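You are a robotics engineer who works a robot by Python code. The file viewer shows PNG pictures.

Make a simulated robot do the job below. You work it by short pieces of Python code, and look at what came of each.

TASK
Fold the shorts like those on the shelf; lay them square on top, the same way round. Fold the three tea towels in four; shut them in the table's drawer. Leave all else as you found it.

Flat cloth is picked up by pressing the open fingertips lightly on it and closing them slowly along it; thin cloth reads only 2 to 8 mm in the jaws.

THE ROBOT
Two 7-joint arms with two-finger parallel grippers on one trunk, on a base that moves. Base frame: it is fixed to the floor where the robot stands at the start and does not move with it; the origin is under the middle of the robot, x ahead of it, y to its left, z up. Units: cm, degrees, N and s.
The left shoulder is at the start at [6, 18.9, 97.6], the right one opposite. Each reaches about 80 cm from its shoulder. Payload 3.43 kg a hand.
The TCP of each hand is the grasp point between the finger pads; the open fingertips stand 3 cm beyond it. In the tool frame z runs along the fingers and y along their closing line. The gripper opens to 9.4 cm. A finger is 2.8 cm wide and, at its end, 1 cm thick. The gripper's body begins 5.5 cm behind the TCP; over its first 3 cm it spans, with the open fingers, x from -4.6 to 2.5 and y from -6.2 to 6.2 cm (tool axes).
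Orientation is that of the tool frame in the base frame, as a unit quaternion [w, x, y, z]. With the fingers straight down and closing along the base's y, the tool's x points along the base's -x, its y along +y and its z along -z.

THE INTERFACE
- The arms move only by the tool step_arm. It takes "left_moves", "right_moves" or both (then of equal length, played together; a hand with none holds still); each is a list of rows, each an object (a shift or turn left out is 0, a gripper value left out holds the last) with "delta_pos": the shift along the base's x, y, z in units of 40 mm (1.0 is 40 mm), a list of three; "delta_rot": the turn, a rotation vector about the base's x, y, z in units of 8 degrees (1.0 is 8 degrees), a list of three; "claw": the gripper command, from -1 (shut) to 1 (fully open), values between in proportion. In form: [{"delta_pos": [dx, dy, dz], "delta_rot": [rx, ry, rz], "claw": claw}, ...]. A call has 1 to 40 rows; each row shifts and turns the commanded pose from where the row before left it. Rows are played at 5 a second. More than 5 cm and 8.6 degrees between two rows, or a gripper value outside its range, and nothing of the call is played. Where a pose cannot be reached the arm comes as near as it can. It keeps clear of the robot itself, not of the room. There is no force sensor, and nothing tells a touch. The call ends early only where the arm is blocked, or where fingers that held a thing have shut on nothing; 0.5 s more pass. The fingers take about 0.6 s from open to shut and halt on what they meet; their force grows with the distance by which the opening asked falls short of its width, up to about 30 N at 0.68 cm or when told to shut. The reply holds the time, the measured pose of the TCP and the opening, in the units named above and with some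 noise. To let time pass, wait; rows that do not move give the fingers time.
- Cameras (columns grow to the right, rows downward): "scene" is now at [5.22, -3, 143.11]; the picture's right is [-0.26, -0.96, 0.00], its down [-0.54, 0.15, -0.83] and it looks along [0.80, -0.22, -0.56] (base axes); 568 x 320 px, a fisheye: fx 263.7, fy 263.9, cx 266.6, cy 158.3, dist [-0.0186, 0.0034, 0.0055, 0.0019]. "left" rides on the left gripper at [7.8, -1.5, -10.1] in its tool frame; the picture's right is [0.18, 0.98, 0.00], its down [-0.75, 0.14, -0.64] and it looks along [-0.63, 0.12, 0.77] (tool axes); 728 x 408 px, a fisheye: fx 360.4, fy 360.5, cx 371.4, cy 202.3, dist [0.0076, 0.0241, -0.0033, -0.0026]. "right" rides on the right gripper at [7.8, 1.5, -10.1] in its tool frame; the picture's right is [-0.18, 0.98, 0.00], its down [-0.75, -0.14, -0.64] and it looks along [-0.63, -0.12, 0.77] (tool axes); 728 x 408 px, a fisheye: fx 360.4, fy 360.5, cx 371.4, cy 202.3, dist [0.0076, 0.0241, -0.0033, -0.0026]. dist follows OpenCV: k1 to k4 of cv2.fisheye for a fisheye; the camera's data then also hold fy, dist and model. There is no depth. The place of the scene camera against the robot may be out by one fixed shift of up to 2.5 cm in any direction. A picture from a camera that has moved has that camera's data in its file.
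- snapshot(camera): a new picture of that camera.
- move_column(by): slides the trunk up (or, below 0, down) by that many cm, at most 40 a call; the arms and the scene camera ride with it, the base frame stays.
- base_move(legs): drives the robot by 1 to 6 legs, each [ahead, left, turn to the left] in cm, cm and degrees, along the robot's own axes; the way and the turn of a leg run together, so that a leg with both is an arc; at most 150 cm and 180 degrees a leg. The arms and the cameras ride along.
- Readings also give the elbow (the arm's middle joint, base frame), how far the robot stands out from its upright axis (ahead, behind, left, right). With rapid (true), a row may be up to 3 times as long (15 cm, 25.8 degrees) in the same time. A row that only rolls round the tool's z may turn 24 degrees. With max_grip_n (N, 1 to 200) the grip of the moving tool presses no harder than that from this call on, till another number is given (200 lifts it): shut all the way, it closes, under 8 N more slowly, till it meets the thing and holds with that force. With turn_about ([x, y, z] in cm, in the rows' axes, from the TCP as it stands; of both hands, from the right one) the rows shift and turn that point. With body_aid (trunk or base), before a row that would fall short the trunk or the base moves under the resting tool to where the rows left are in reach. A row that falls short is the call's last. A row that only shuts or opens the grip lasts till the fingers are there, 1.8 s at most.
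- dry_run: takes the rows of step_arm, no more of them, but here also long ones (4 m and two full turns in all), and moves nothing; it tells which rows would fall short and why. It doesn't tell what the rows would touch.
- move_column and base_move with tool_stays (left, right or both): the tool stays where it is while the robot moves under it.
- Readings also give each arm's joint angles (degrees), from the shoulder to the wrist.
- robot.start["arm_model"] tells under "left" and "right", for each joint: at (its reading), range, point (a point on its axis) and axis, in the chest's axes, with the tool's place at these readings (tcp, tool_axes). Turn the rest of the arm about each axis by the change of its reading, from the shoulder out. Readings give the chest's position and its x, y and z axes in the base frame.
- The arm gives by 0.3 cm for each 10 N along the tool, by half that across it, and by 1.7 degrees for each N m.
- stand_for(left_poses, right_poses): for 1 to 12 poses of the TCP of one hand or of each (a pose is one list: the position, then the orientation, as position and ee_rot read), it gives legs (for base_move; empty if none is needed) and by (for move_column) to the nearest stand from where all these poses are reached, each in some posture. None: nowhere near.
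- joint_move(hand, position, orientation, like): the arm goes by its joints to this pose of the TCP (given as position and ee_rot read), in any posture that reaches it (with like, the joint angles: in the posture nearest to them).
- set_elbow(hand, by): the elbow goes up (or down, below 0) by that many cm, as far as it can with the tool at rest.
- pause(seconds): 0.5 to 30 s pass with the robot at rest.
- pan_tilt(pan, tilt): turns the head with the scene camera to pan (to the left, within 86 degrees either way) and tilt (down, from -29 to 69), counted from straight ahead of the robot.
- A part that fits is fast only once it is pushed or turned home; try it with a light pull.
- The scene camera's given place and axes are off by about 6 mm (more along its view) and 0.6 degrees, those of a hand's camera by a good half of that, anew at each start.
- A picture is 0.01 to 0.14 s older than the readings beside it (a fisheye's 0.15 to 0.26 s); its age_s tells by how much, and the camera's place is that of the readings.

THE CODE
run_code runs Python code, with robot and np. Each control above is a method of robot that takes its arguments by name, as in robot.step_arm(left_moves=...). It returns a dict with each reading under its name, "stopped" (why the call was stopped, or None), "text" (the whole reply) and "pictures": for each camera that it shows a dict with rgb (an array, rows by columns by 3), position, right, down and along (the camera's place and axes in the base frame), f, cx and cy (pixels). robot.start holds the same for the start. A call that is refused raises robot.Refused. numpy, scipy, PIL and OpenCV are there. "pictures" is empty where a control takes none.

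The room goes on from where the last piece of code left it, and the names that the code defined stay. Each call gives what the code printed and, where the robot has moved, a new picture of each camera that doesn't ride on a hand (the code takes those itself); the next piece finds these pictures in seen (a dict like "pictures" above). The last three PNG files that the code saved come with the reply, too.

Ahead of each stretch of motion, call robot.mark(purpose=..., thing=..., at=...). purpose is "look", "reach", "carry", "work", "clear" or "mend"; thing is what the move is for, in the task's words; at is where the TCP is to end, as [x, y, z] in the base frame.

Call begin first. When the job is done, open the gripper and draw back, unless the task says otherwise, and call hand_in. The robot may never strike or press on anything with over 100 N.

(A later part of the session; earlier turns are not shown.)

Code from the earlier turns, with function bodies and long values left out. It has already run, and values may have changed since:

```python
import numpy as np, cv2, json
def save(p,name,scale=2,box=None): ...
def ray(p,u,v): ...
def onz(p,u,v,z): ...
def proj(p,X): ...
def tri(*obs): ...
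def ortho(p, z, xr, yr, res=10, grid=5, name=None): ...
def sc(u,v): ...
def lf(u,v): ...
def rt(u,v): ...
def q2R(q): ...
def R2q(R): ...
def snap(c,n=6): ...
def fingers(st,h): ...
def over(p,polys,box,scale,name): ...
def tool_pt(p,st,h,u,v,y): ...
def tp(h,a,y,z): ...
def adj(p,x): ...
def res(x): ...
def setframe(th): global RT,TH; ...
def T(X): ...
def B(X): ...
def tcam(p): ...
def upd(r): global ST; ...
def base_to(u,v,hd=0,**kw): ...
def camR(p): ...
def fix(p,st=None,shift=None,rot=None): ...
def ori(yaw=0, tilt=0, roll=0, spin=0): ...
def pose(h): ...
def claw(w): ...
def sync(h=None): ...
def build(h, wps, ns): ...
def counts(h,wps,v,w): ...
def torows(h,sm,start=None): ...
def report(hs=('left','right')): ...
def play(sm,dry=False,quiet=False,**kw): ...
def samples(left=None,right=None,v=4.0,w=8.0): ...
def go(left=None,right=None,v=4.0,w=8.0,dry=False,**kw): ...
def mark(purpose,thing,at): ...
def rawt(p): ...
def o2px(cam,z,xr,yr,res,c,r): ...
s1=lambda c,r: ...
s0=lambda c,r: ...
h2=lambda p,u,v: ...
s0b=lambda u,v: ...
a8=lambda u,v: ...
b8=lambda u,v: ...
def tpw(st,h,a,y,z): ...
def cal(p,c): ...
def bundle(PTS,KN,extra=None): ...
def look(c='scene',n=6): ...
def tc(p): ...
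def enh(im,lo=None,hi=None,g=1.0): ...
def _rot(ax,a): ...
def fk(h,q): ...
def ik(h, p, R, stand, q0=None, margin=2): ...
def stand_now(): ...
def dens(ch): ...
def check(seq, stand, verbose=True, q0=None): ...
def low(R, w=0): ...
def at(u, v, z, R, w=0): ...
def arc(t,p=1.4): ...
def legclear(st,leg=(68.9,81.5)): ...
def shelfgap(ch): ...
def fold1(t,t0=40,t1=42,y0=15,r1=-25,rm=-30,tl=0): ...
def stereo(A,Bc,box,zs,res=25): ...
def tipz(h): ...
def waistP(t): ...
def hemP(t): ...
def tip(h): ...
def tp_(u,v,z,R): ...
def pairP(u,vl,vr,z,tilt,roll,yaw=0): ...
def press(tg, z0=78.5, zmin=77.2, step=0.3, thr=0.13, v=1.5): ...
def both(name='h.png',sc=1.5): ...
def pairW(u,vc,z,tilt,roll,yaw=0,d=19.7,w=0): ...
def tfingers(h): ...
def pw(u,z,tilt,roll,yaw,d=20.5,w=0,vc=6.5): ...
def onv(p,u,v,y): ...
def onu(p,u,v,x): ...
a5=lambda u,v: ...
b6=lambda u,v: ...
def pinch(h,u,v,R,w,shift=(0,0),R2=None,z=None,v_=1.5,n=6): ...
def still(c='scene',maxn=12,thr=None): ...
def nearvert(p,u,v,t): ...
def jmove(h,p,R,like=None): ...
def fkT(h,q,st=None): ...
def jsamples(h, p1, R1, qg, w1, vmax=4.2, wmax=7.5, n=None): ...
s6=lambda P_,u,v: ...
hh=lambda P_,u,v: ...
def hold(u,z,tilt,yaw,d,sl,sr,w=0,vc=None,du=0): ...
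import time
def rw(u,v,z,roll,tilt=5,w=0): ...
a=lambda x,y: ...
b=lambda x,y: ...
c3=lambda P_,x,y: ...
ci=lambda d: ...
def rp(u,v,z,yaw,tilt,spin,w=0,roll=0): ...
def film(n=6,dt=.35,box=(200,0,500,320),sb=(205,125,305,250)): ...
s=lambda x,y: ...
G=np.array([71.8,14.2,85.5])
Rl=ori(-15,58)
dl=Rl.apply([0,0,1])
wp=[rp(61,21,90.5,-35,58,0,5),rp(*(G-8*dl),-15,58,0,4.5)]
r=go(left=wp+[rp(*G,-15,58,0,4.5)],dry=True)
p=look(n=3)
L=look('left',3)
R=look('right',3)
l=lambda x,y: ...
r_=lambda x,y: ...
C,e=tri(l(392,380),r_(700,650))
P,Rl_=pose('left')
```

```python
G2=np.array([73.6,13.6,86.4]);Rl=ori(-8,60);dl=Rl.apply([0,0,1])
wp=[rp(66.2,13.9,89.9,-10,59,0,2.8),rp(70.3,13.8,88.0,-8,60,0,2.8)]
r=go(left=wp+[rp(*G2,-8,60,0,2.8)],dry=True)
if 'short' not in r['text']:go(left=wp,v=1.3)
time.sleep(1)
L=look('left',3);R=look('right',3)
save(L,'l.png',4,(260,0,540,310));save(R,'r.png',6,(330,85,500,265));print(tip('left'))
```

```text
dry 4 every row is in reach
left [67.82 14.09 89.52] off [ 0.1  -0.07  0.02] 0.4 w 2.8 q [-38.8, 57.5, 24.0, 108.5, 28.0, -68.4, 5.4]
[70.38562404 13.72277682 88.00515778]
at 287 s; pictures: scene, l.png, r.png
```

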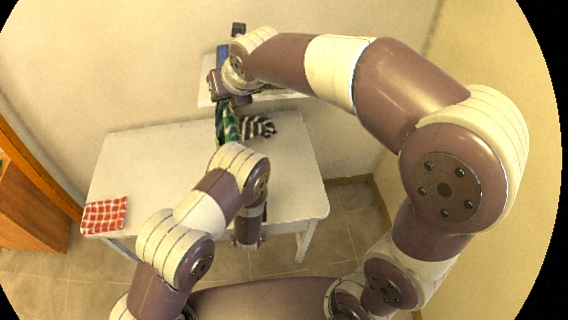

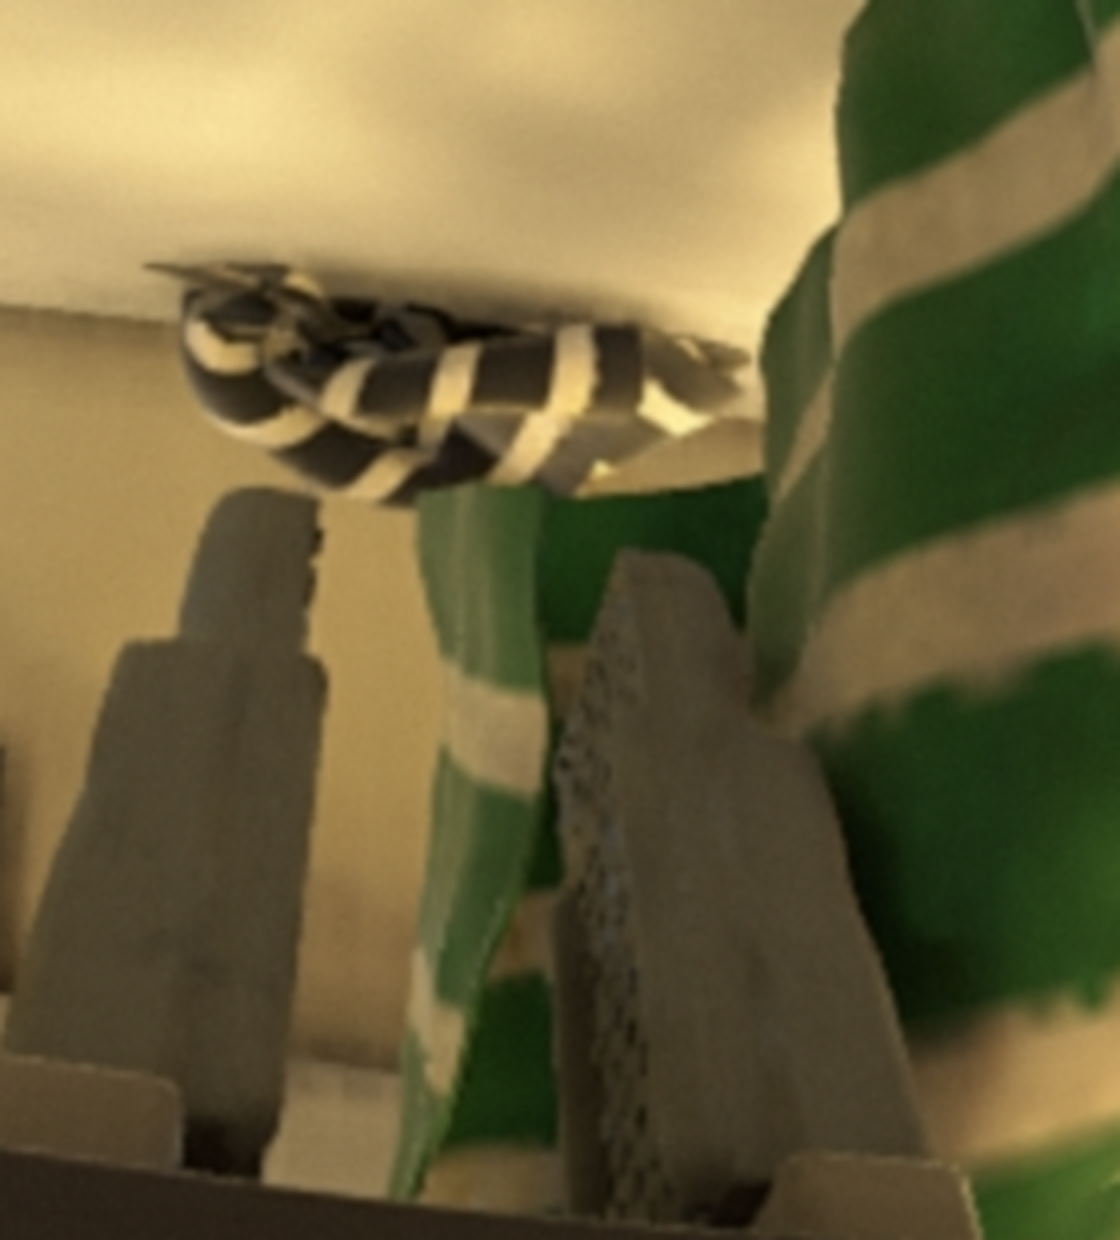

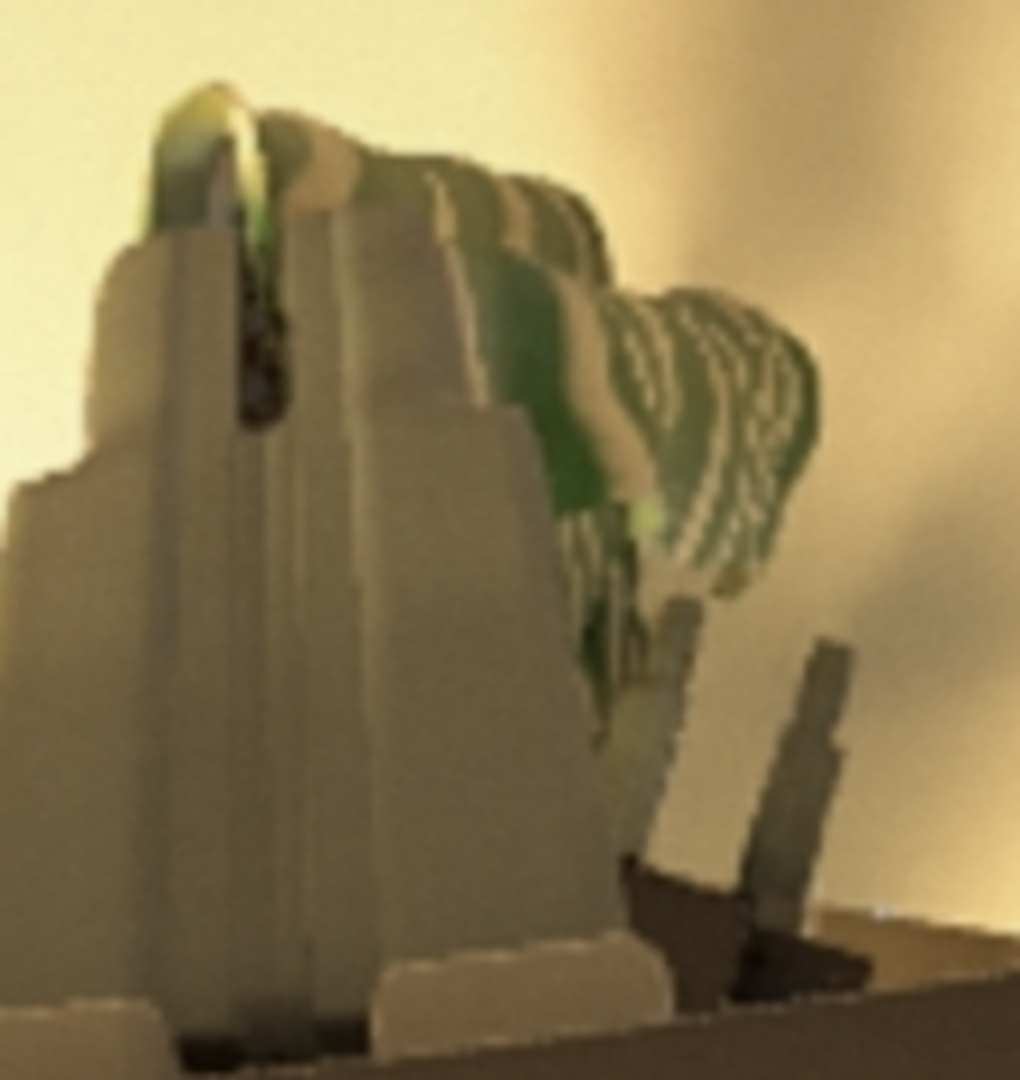

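```python
l=lambda x,y:(L,260+x/4-.375,y/4-.375)
C,e=tri(l(540,487),r_(718,598));print('corner',C,e)
P,Rl_=pose('left');print(Rl_.inv().apply(C-P))
for xx in(-1.4,1.4):
  for yy in(-1.9,1.9):
    f=P+Rl_.apply([xx,yy,3]);print(f.round(1),((proj(R,f)-[330,85])*6).round(),((proj(L,f)-[260,0])*4).round())
G2=C+np.array([2.5,-.6,.3]);print(G2)
if e[0]<.5 and np.linalg.norm(C-[72.5,14,86])<2:
    go(left=[rp(*G2,-8,60,0,2.8)],v=1.2)
time.sleep(1)
L=look('left',3);R=look('right',3)
save(L,'l.png',4,(260,0,540,310));save(R,'r.png',6,(330,85,500,265));print(tip('left'))
```

```text
corner [72.81 14.19 86.08] [0.17, 0.17]
[0.48447483 0.80967558 5.98527024]
[70.8 11.7 89.2] [794. 678.] [247. 728.]
[71.4 15.5 89.2] [650. 637.] [596. 780.]
[69.4 11.9 86.8] [776. 733.] [279. 496.]
[70.  15.7 86.8] [638. 692.] [666. 562.]
[75.31 13.59 86.38]
left [72.81 13.82 87.85] off [ 0.07 -0.13 -0.03] 0.3 w 2.8 q [-33.8, 62.8, 20.6, 99.4, 24.8, -62.6, 1.3]
[75.38412613 13.45112793 86.35102341]
at 290 s; pictures: scene, l.png, r.png
```

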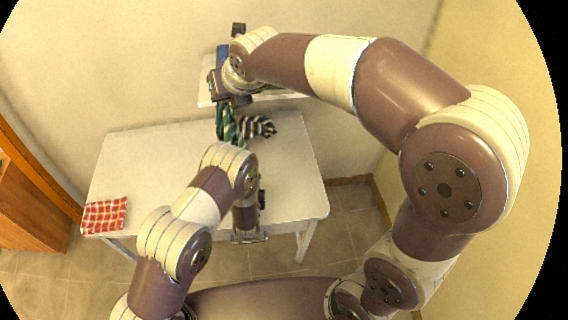

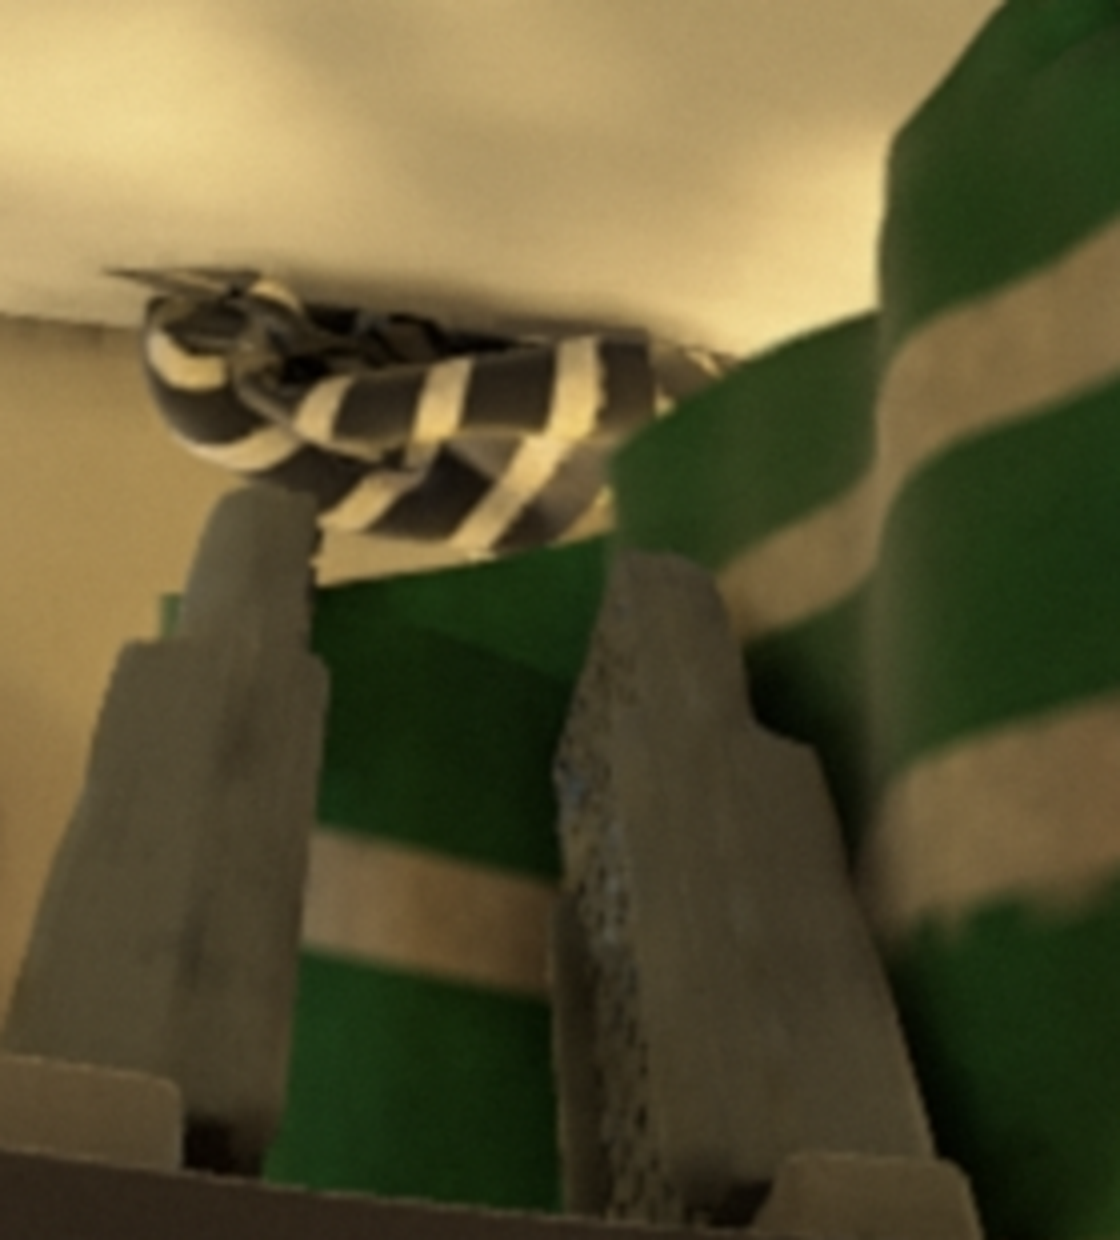

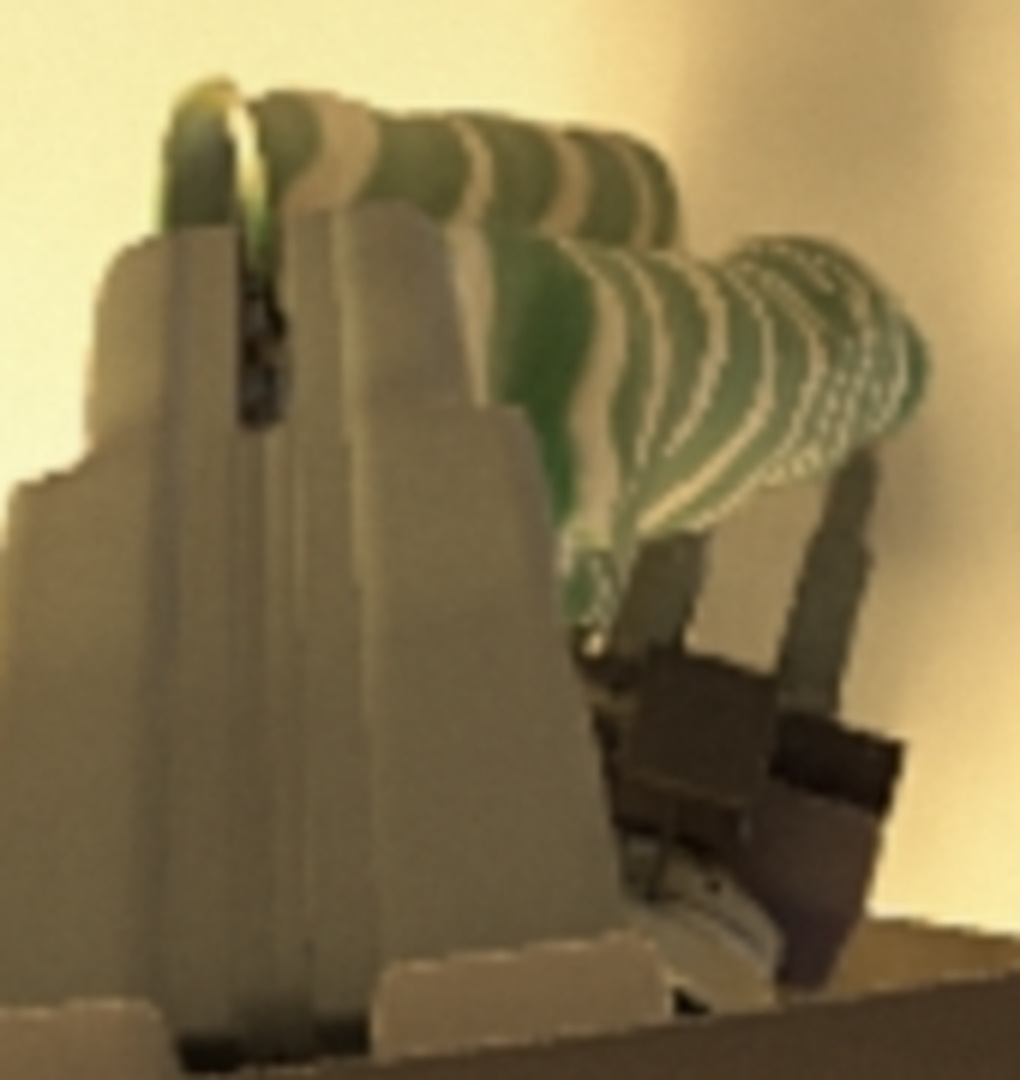

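```python
go(left=[rp(74.6,11.6,86.8,-3,60,0,4.4)+(None,4)],v=1)
time.sleep(1.5)
L=look('left',3);R=look('right',3)
save(L,'l.png',4,(240,0,540,310));save(R,'r.png',6,(340,85,520,265));print(tip('left'))
```

```text
left [72.09 11.61 88.29] off [ 0.08 -0.13 -0.01] 0.4 w 4.41 q [-39.8, 63.1, 18.8, 97.7, 36.8, -59.6, -0.5]
[74.67487681 11.47464331 86.77913576]
at 294 s; pictures: scene, l.png, r.png
```

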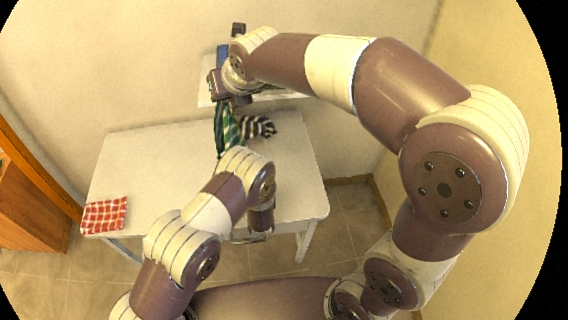

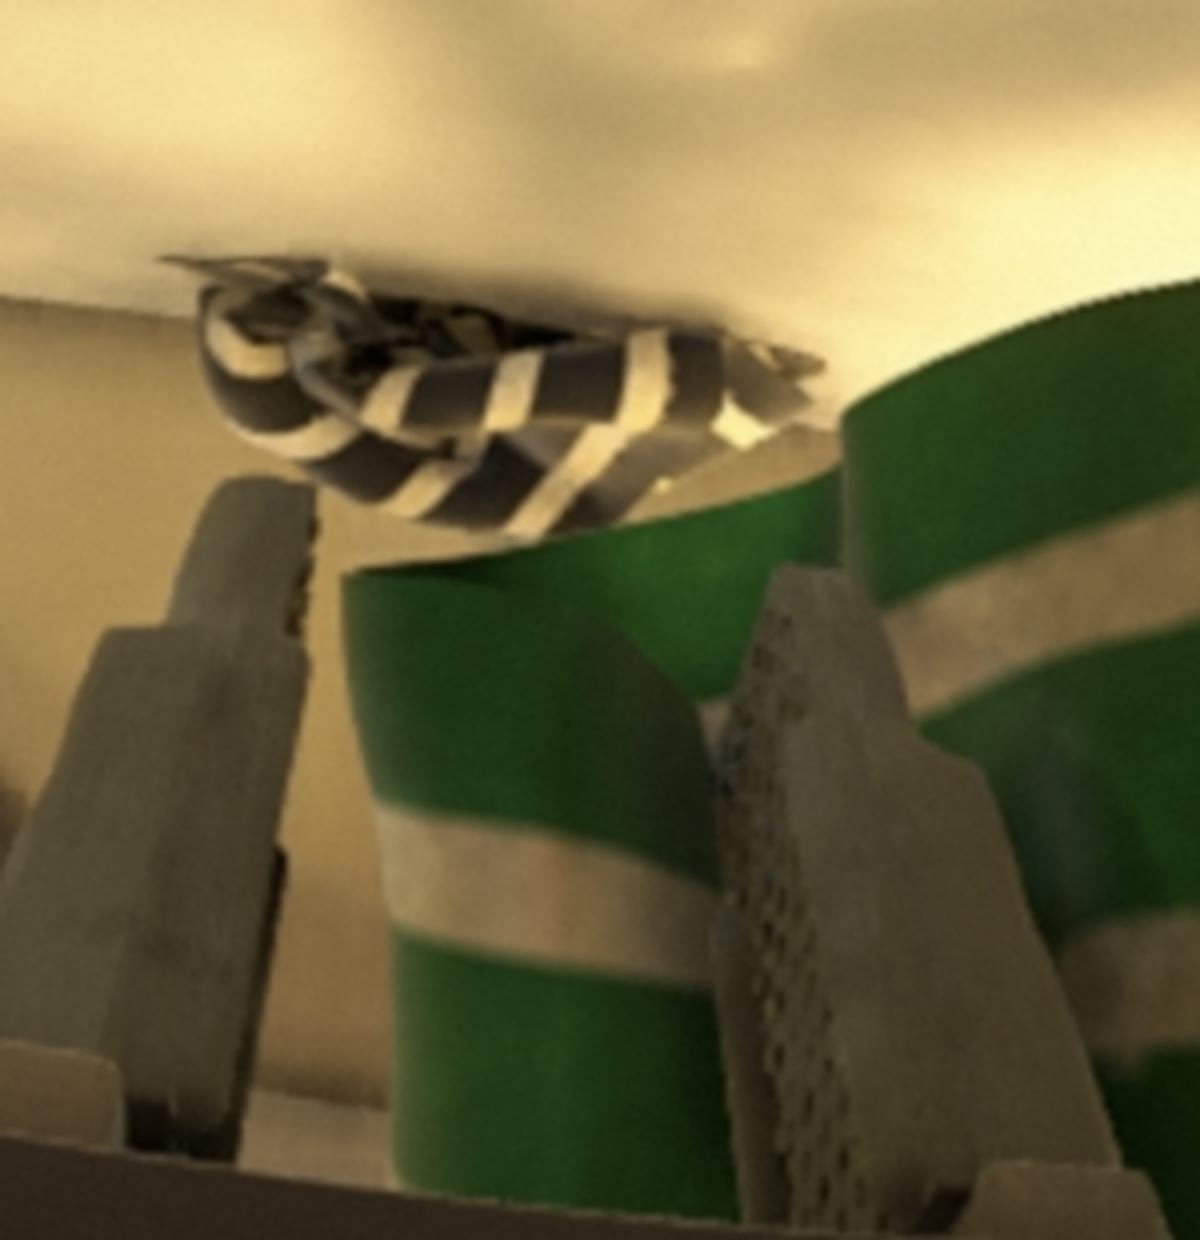

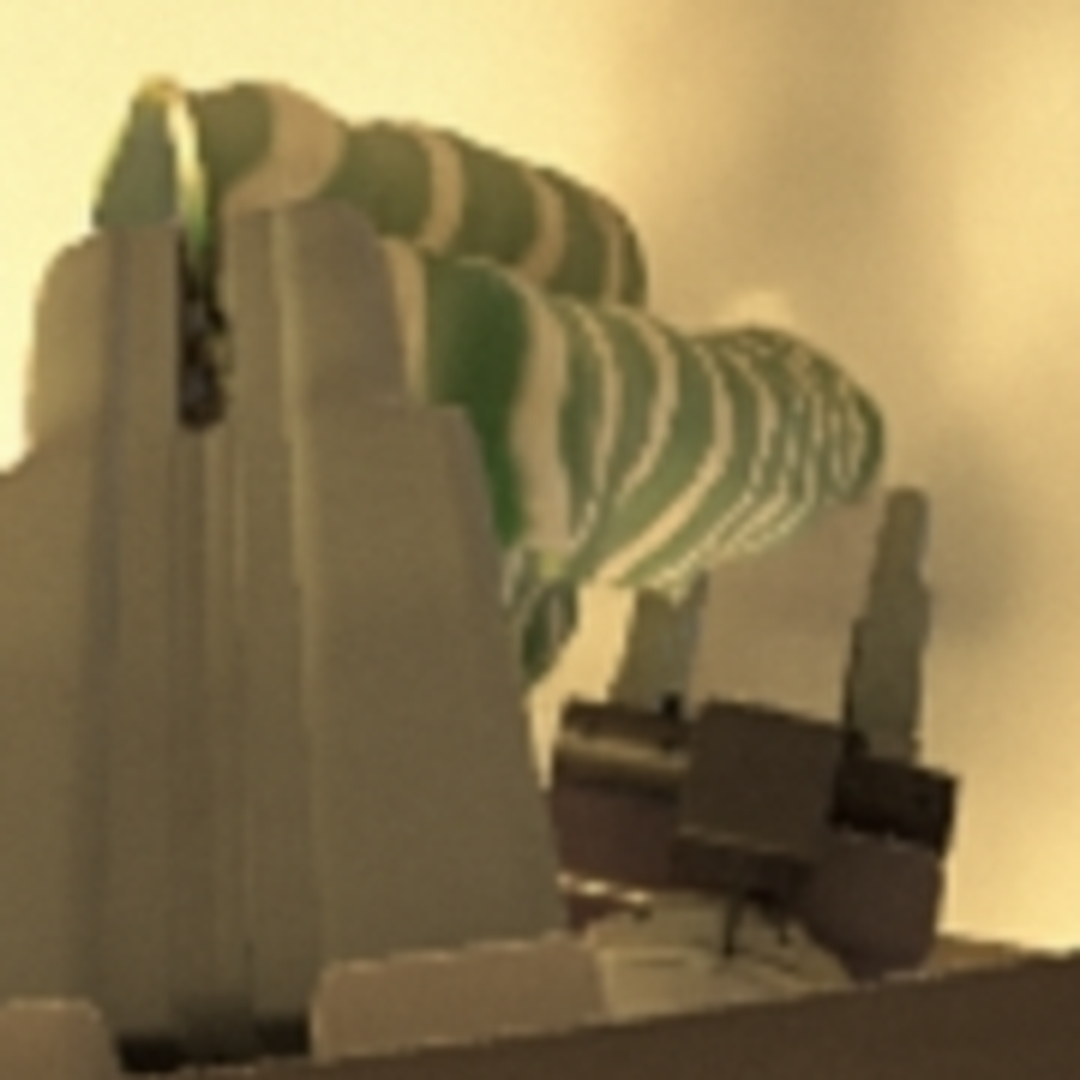

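```python
go(left=[rp(71.3,12.6,87.6,-10,62,0,4.4)+(None,4)],v=1)
time.sleep(2)
L=look('left',3);R=look('right',3)
save(L,'l.png',4,(240,0,540,310));save(R,'r.png',6,(340,85,520,265));print(tip('left'))
```

```text
left [68.74 12.92 89.12] off [ 0.05 -0.14  0.11] 0.3 w 4.41 q [-38.9, 59.3, 24.4, 104.9, 27.0, -69.4, 4.2]
[71.34065984 12.4678192  87.69803579]
at 298 s; pictures: scene, l.png, r.png
```

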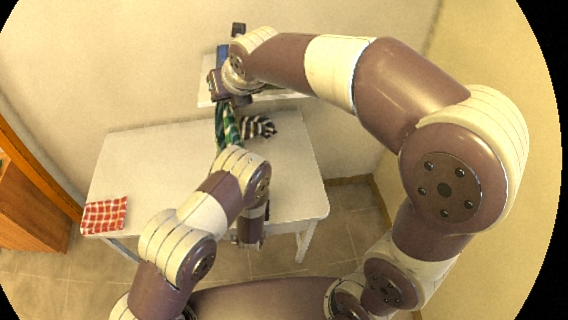

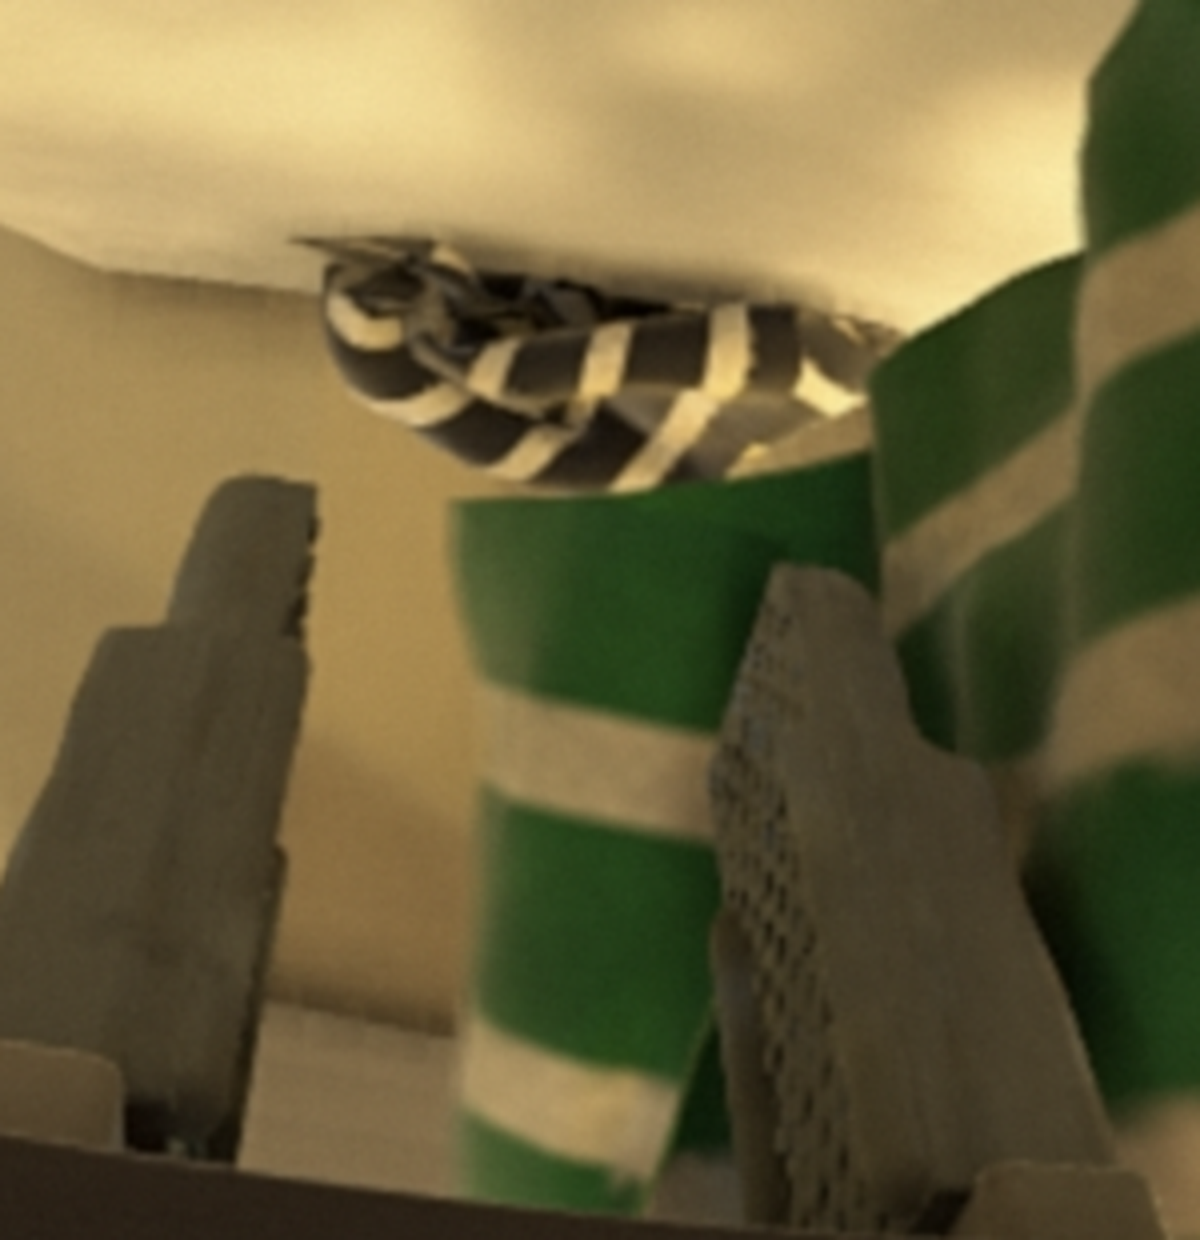

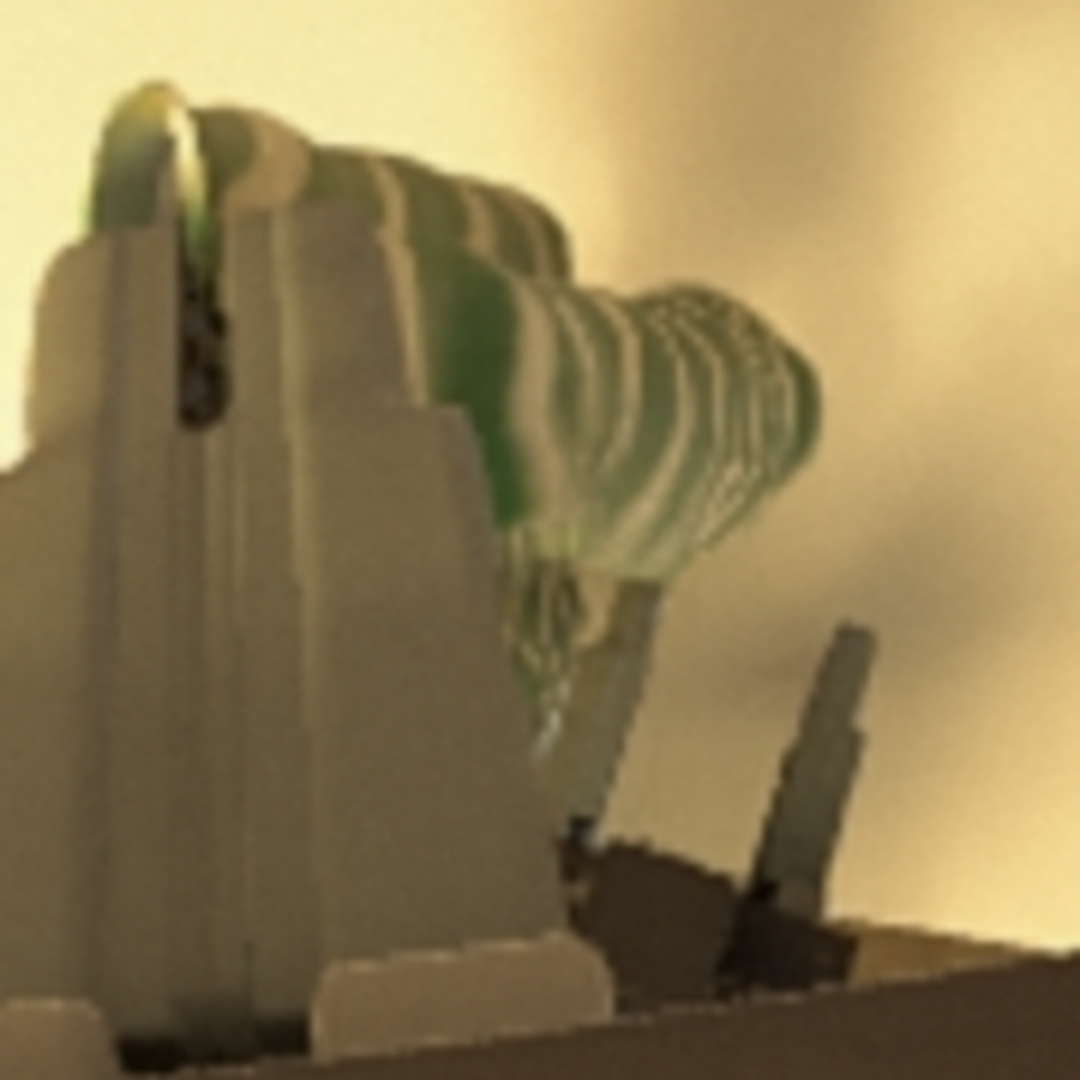

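```python
wp=[rp(70.2,13.4,87.6,-16,64,0,4.0),rp(70.0,15.0,87.4,-26,65,0,3.8)]
r=go(left=wp,dry=True)
if 'short' not in r['text']:go(left=wp,v=.8,w=4)
time.sleep(2)
L=look('left',3);R=look('right',3)
save(L,'l.png',4,(240,0,540,310));save(R,'r.png',6,(340,85,520,265));print(tip('left'))
```

```text
dry 3 every row is in reach
left [67.63 16.09 88.75] off [ 0.08 -0.1   0.08] 0.4 w 3.71 q [-23.9, 59.7, 29.8, 107.7, -2.2, -82.0, -0.9]
[70.06604328 14.89568676 87.46677897]
at 301 s; pictures: scene, l.png, r.png
```

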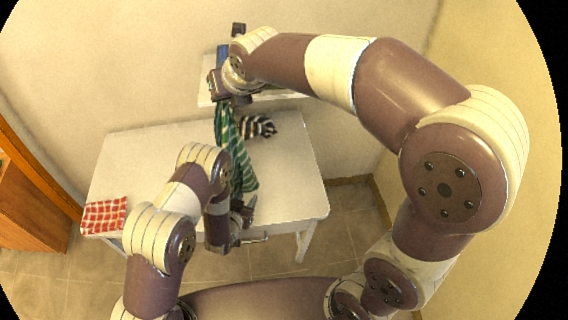

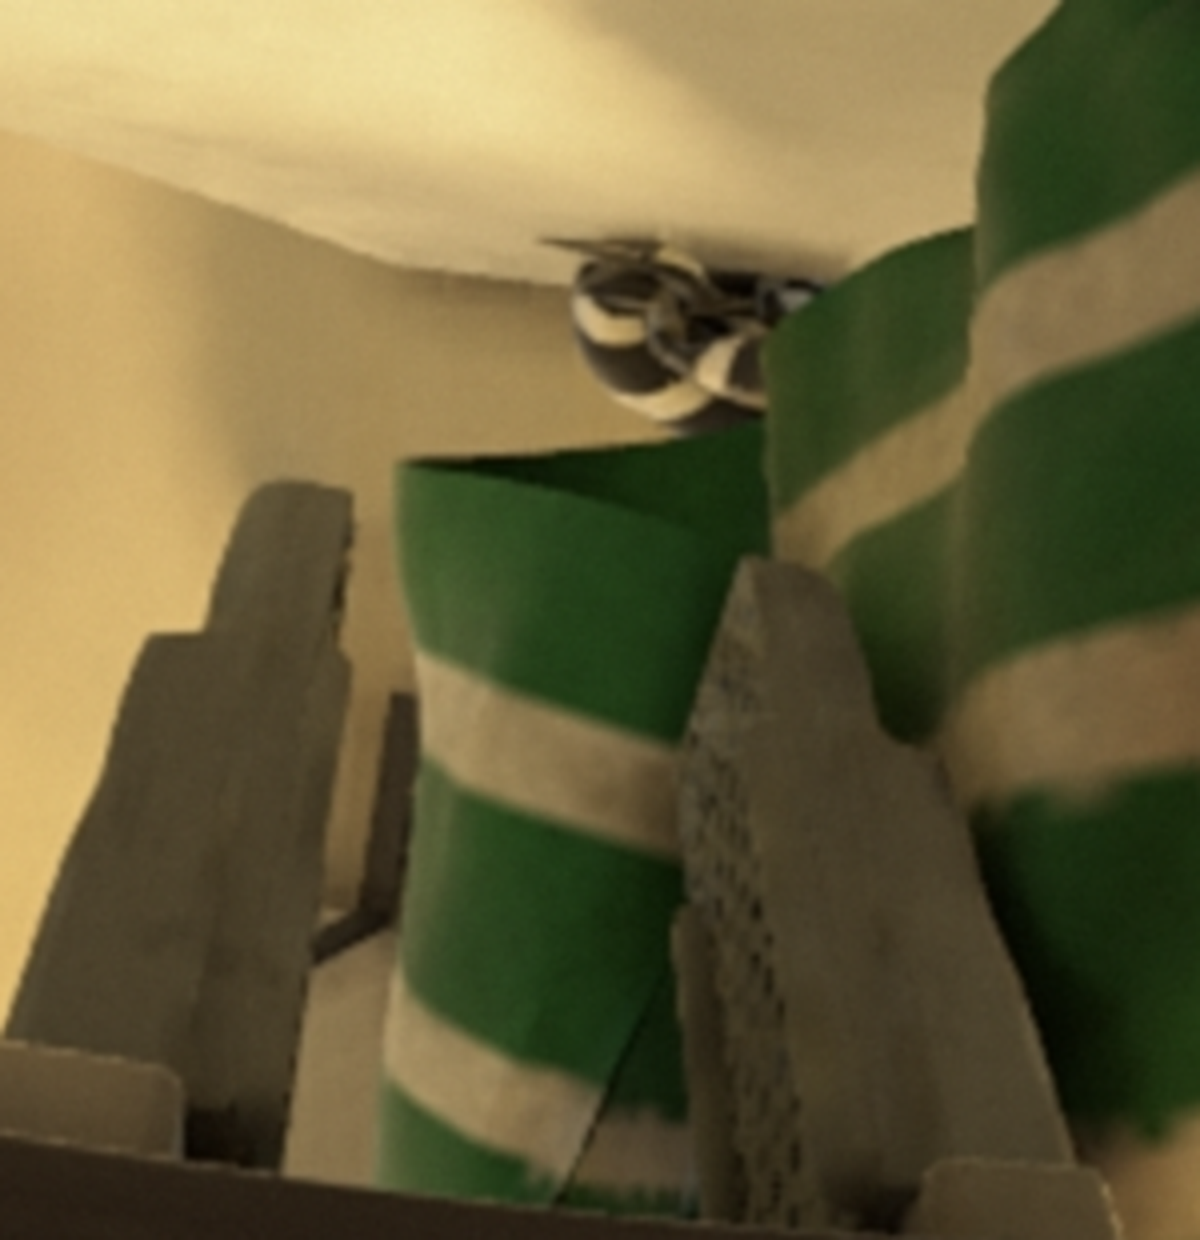

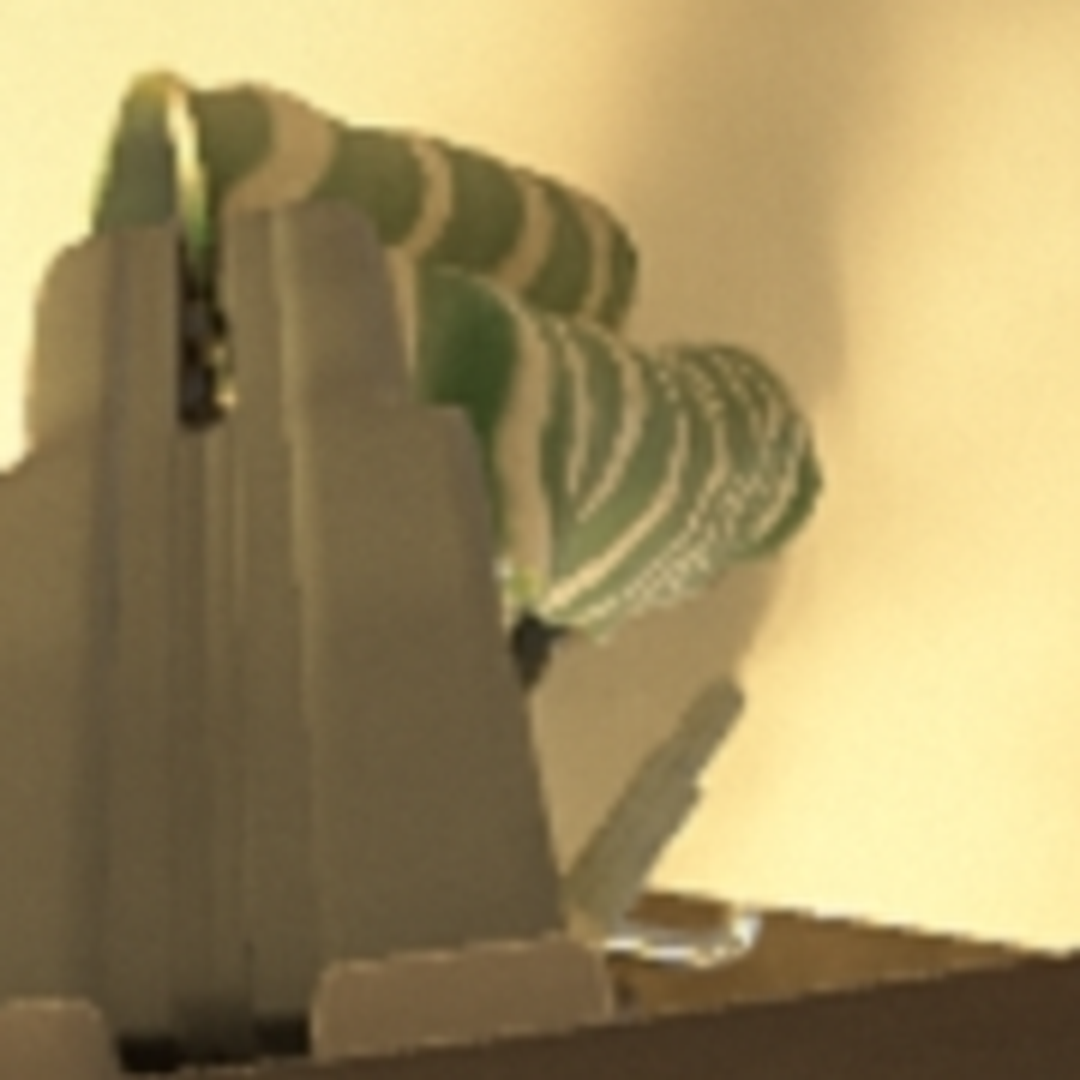

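```python
mark('mend','green tea towel, second corner',(64,13.5,87.5))
wp=[rp(68.3,13.6,87.6,-12,72,0,3.4),rp(66.8,13.3,87.4,3,80,0,3.2)]
r=go(left=wp+[rp(74.5,13.3,87,3,80,0,3.2)],dry=True)
check({'left':wp},stand_now())
if 'short' not in r['text']:go(left=wp,v=1,w=5)
time.sleep(3)
L=look('left',3);R=look('right',3)
save(L,'l.png',4,(240,0,540,310));save(R,'r.png',6,(340,85,520,265));print(tip('left'))
```

```text
dry 7 every row is in reach
0 l e0.0 [-41, 64, 31, 103, 28, -89, 9] 
1 l e0.0 [-55, 72, 29, 93, 57, -87, 12] 
left [63.88 12.98 87.91] off [ 0.03 -0.16 -0.01] 0.1 w 3.11 q [-55.3, 71.0, 29.1, 93.1, 56.9, -87.0, 11.3]
[66.82795264 13.13793928 87.38514676]
at 304 s; pictures: scene, l.png, r.png
```

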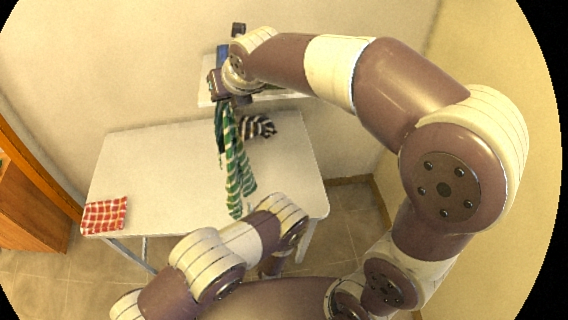

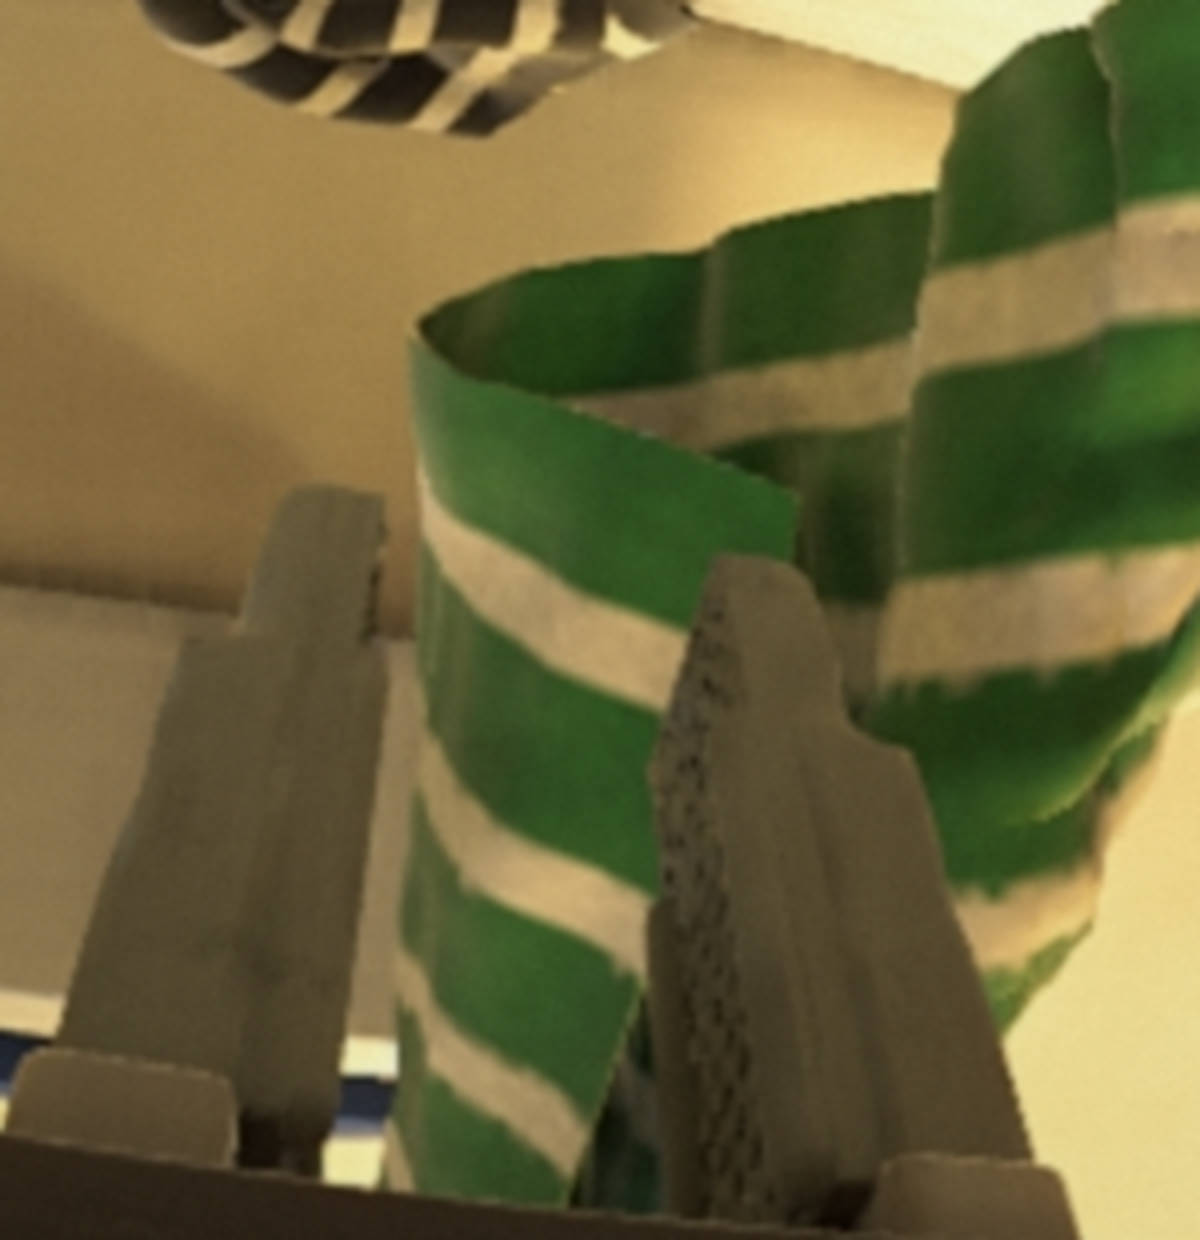

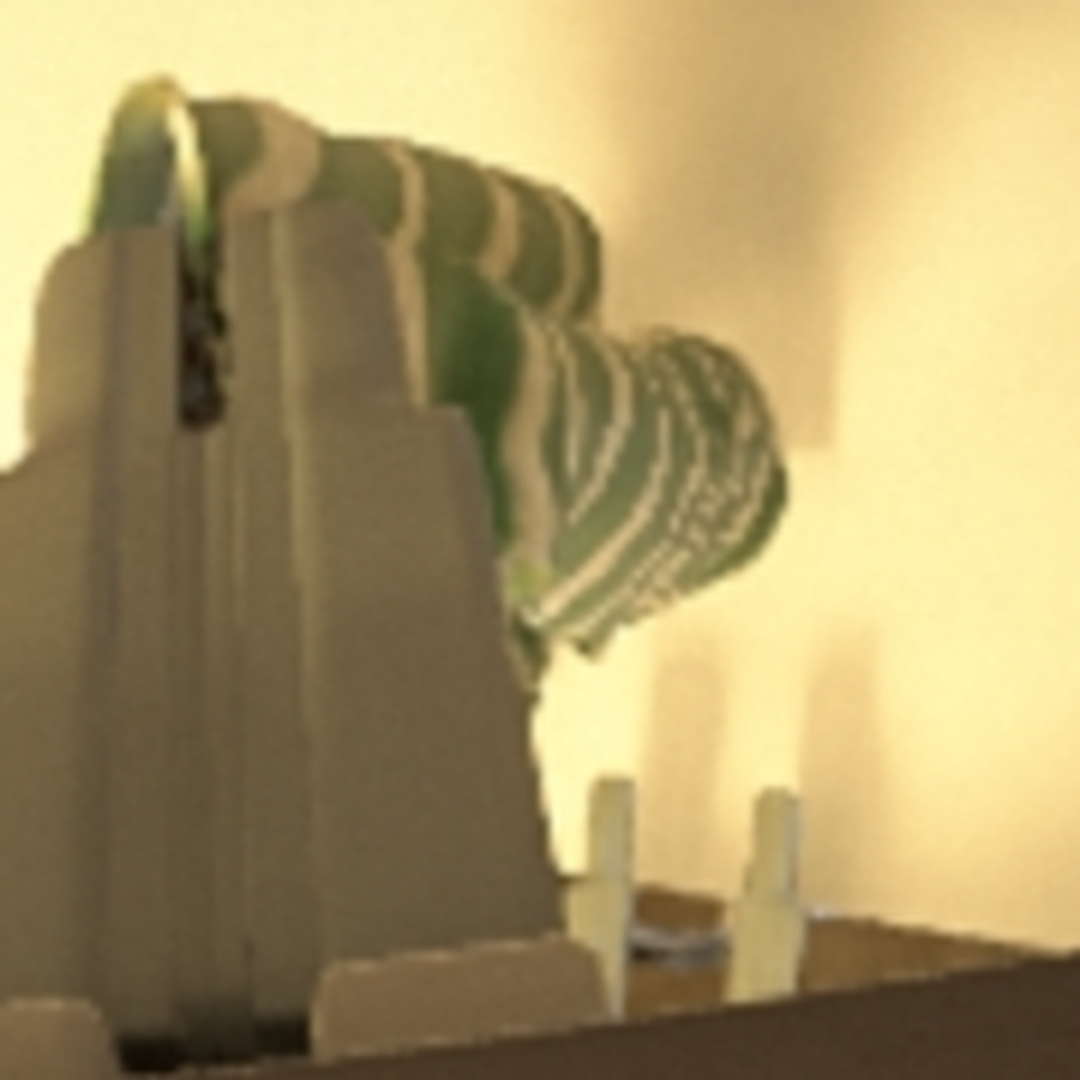

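```python
l=lambda x,y:(L,240+x/4-.375,y/4-.375);r_=lambda x,y:(R,340+x/6-.42,85+y/6-.42)
C,e=tri(l(800,490),r_(590,660));print('corner',C,e)
print('bend',tri(l(415,330),r_(788,490)))
P,Rl_=pose('left')
for yy in(-2.05,2.05):
    f=P+Rl_.apply([0,yy,3]);print(f.round(1),((proj(R,f)-[340,85])*6).round(),((proj(L,f)-[240,0])*4).round())
for pt in ((935,190),(900,580),(875,700),(1110,330)):
    print(pt,[(onu(*l(*pt),u).round(1).tolist(),((proj(R,onu(*l(*pt),u))-[340,85])*6).round().tolist()) for u in(67,69,71,73)])
p=look();save(p,'s.png',12,(205,150,275,230));save(L,'l.png',2);print((proj(p,C)-[205,150])*12)
```

```text
corner [70.7  16.18 86.26] [0.63, 0.63]
bend (array([76.09, 11.41, 86.26]), [0.49, 0.49])
[66.9 11.1 87.4] [735. 831.] [323. 613.]
[66.7 15.2 87.4] [579. 817.] [718. 676.]
(935, 190) [([67.0, 16.1, 82.1], [555.0, 796.0]), ([69.0, 16.9, 82.1], [538.0, 723.0]), ([71.0, 17.7, 82.2], [519.0, 650.0]), ([73.0, 18.4, 82.3], [504.0, 577.0])]
(900, 580) [([67.0, 16.9, 86.1], [519.0, 796.0]), ([69.0, 17.8, 86.7], [495.0, 717.0]), ([71.0, 18.7, 87.4], [469.0, 637.0]), ([73.0, 19.5, 88.0], [447.0, 555.0])]
(875, 700) [([67.0, 17.1, 87.5], [508.0, 796.0]), ([69.0, 18.0, 88.4], [482.0, 715.0]), ([71.0, 18.9, 89.2], [455.0, 632.0]), ([73.0, 19.7, 90.1], [431.0, 547.0])]
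(1110, 330) [([67.0, 18.4, 83.0], [474.0, 785.0]), ([69.0, 19.5, 83.2], [445.0, 710.0]), ([71.0, 20.6, 83.4], [415.0, 634.0]), ([73.0, 21.7, 83.6], [386.0, 558.0])]
[451.52058014 560.71093813]
at 304 s; pictures: s.png, l.png
```

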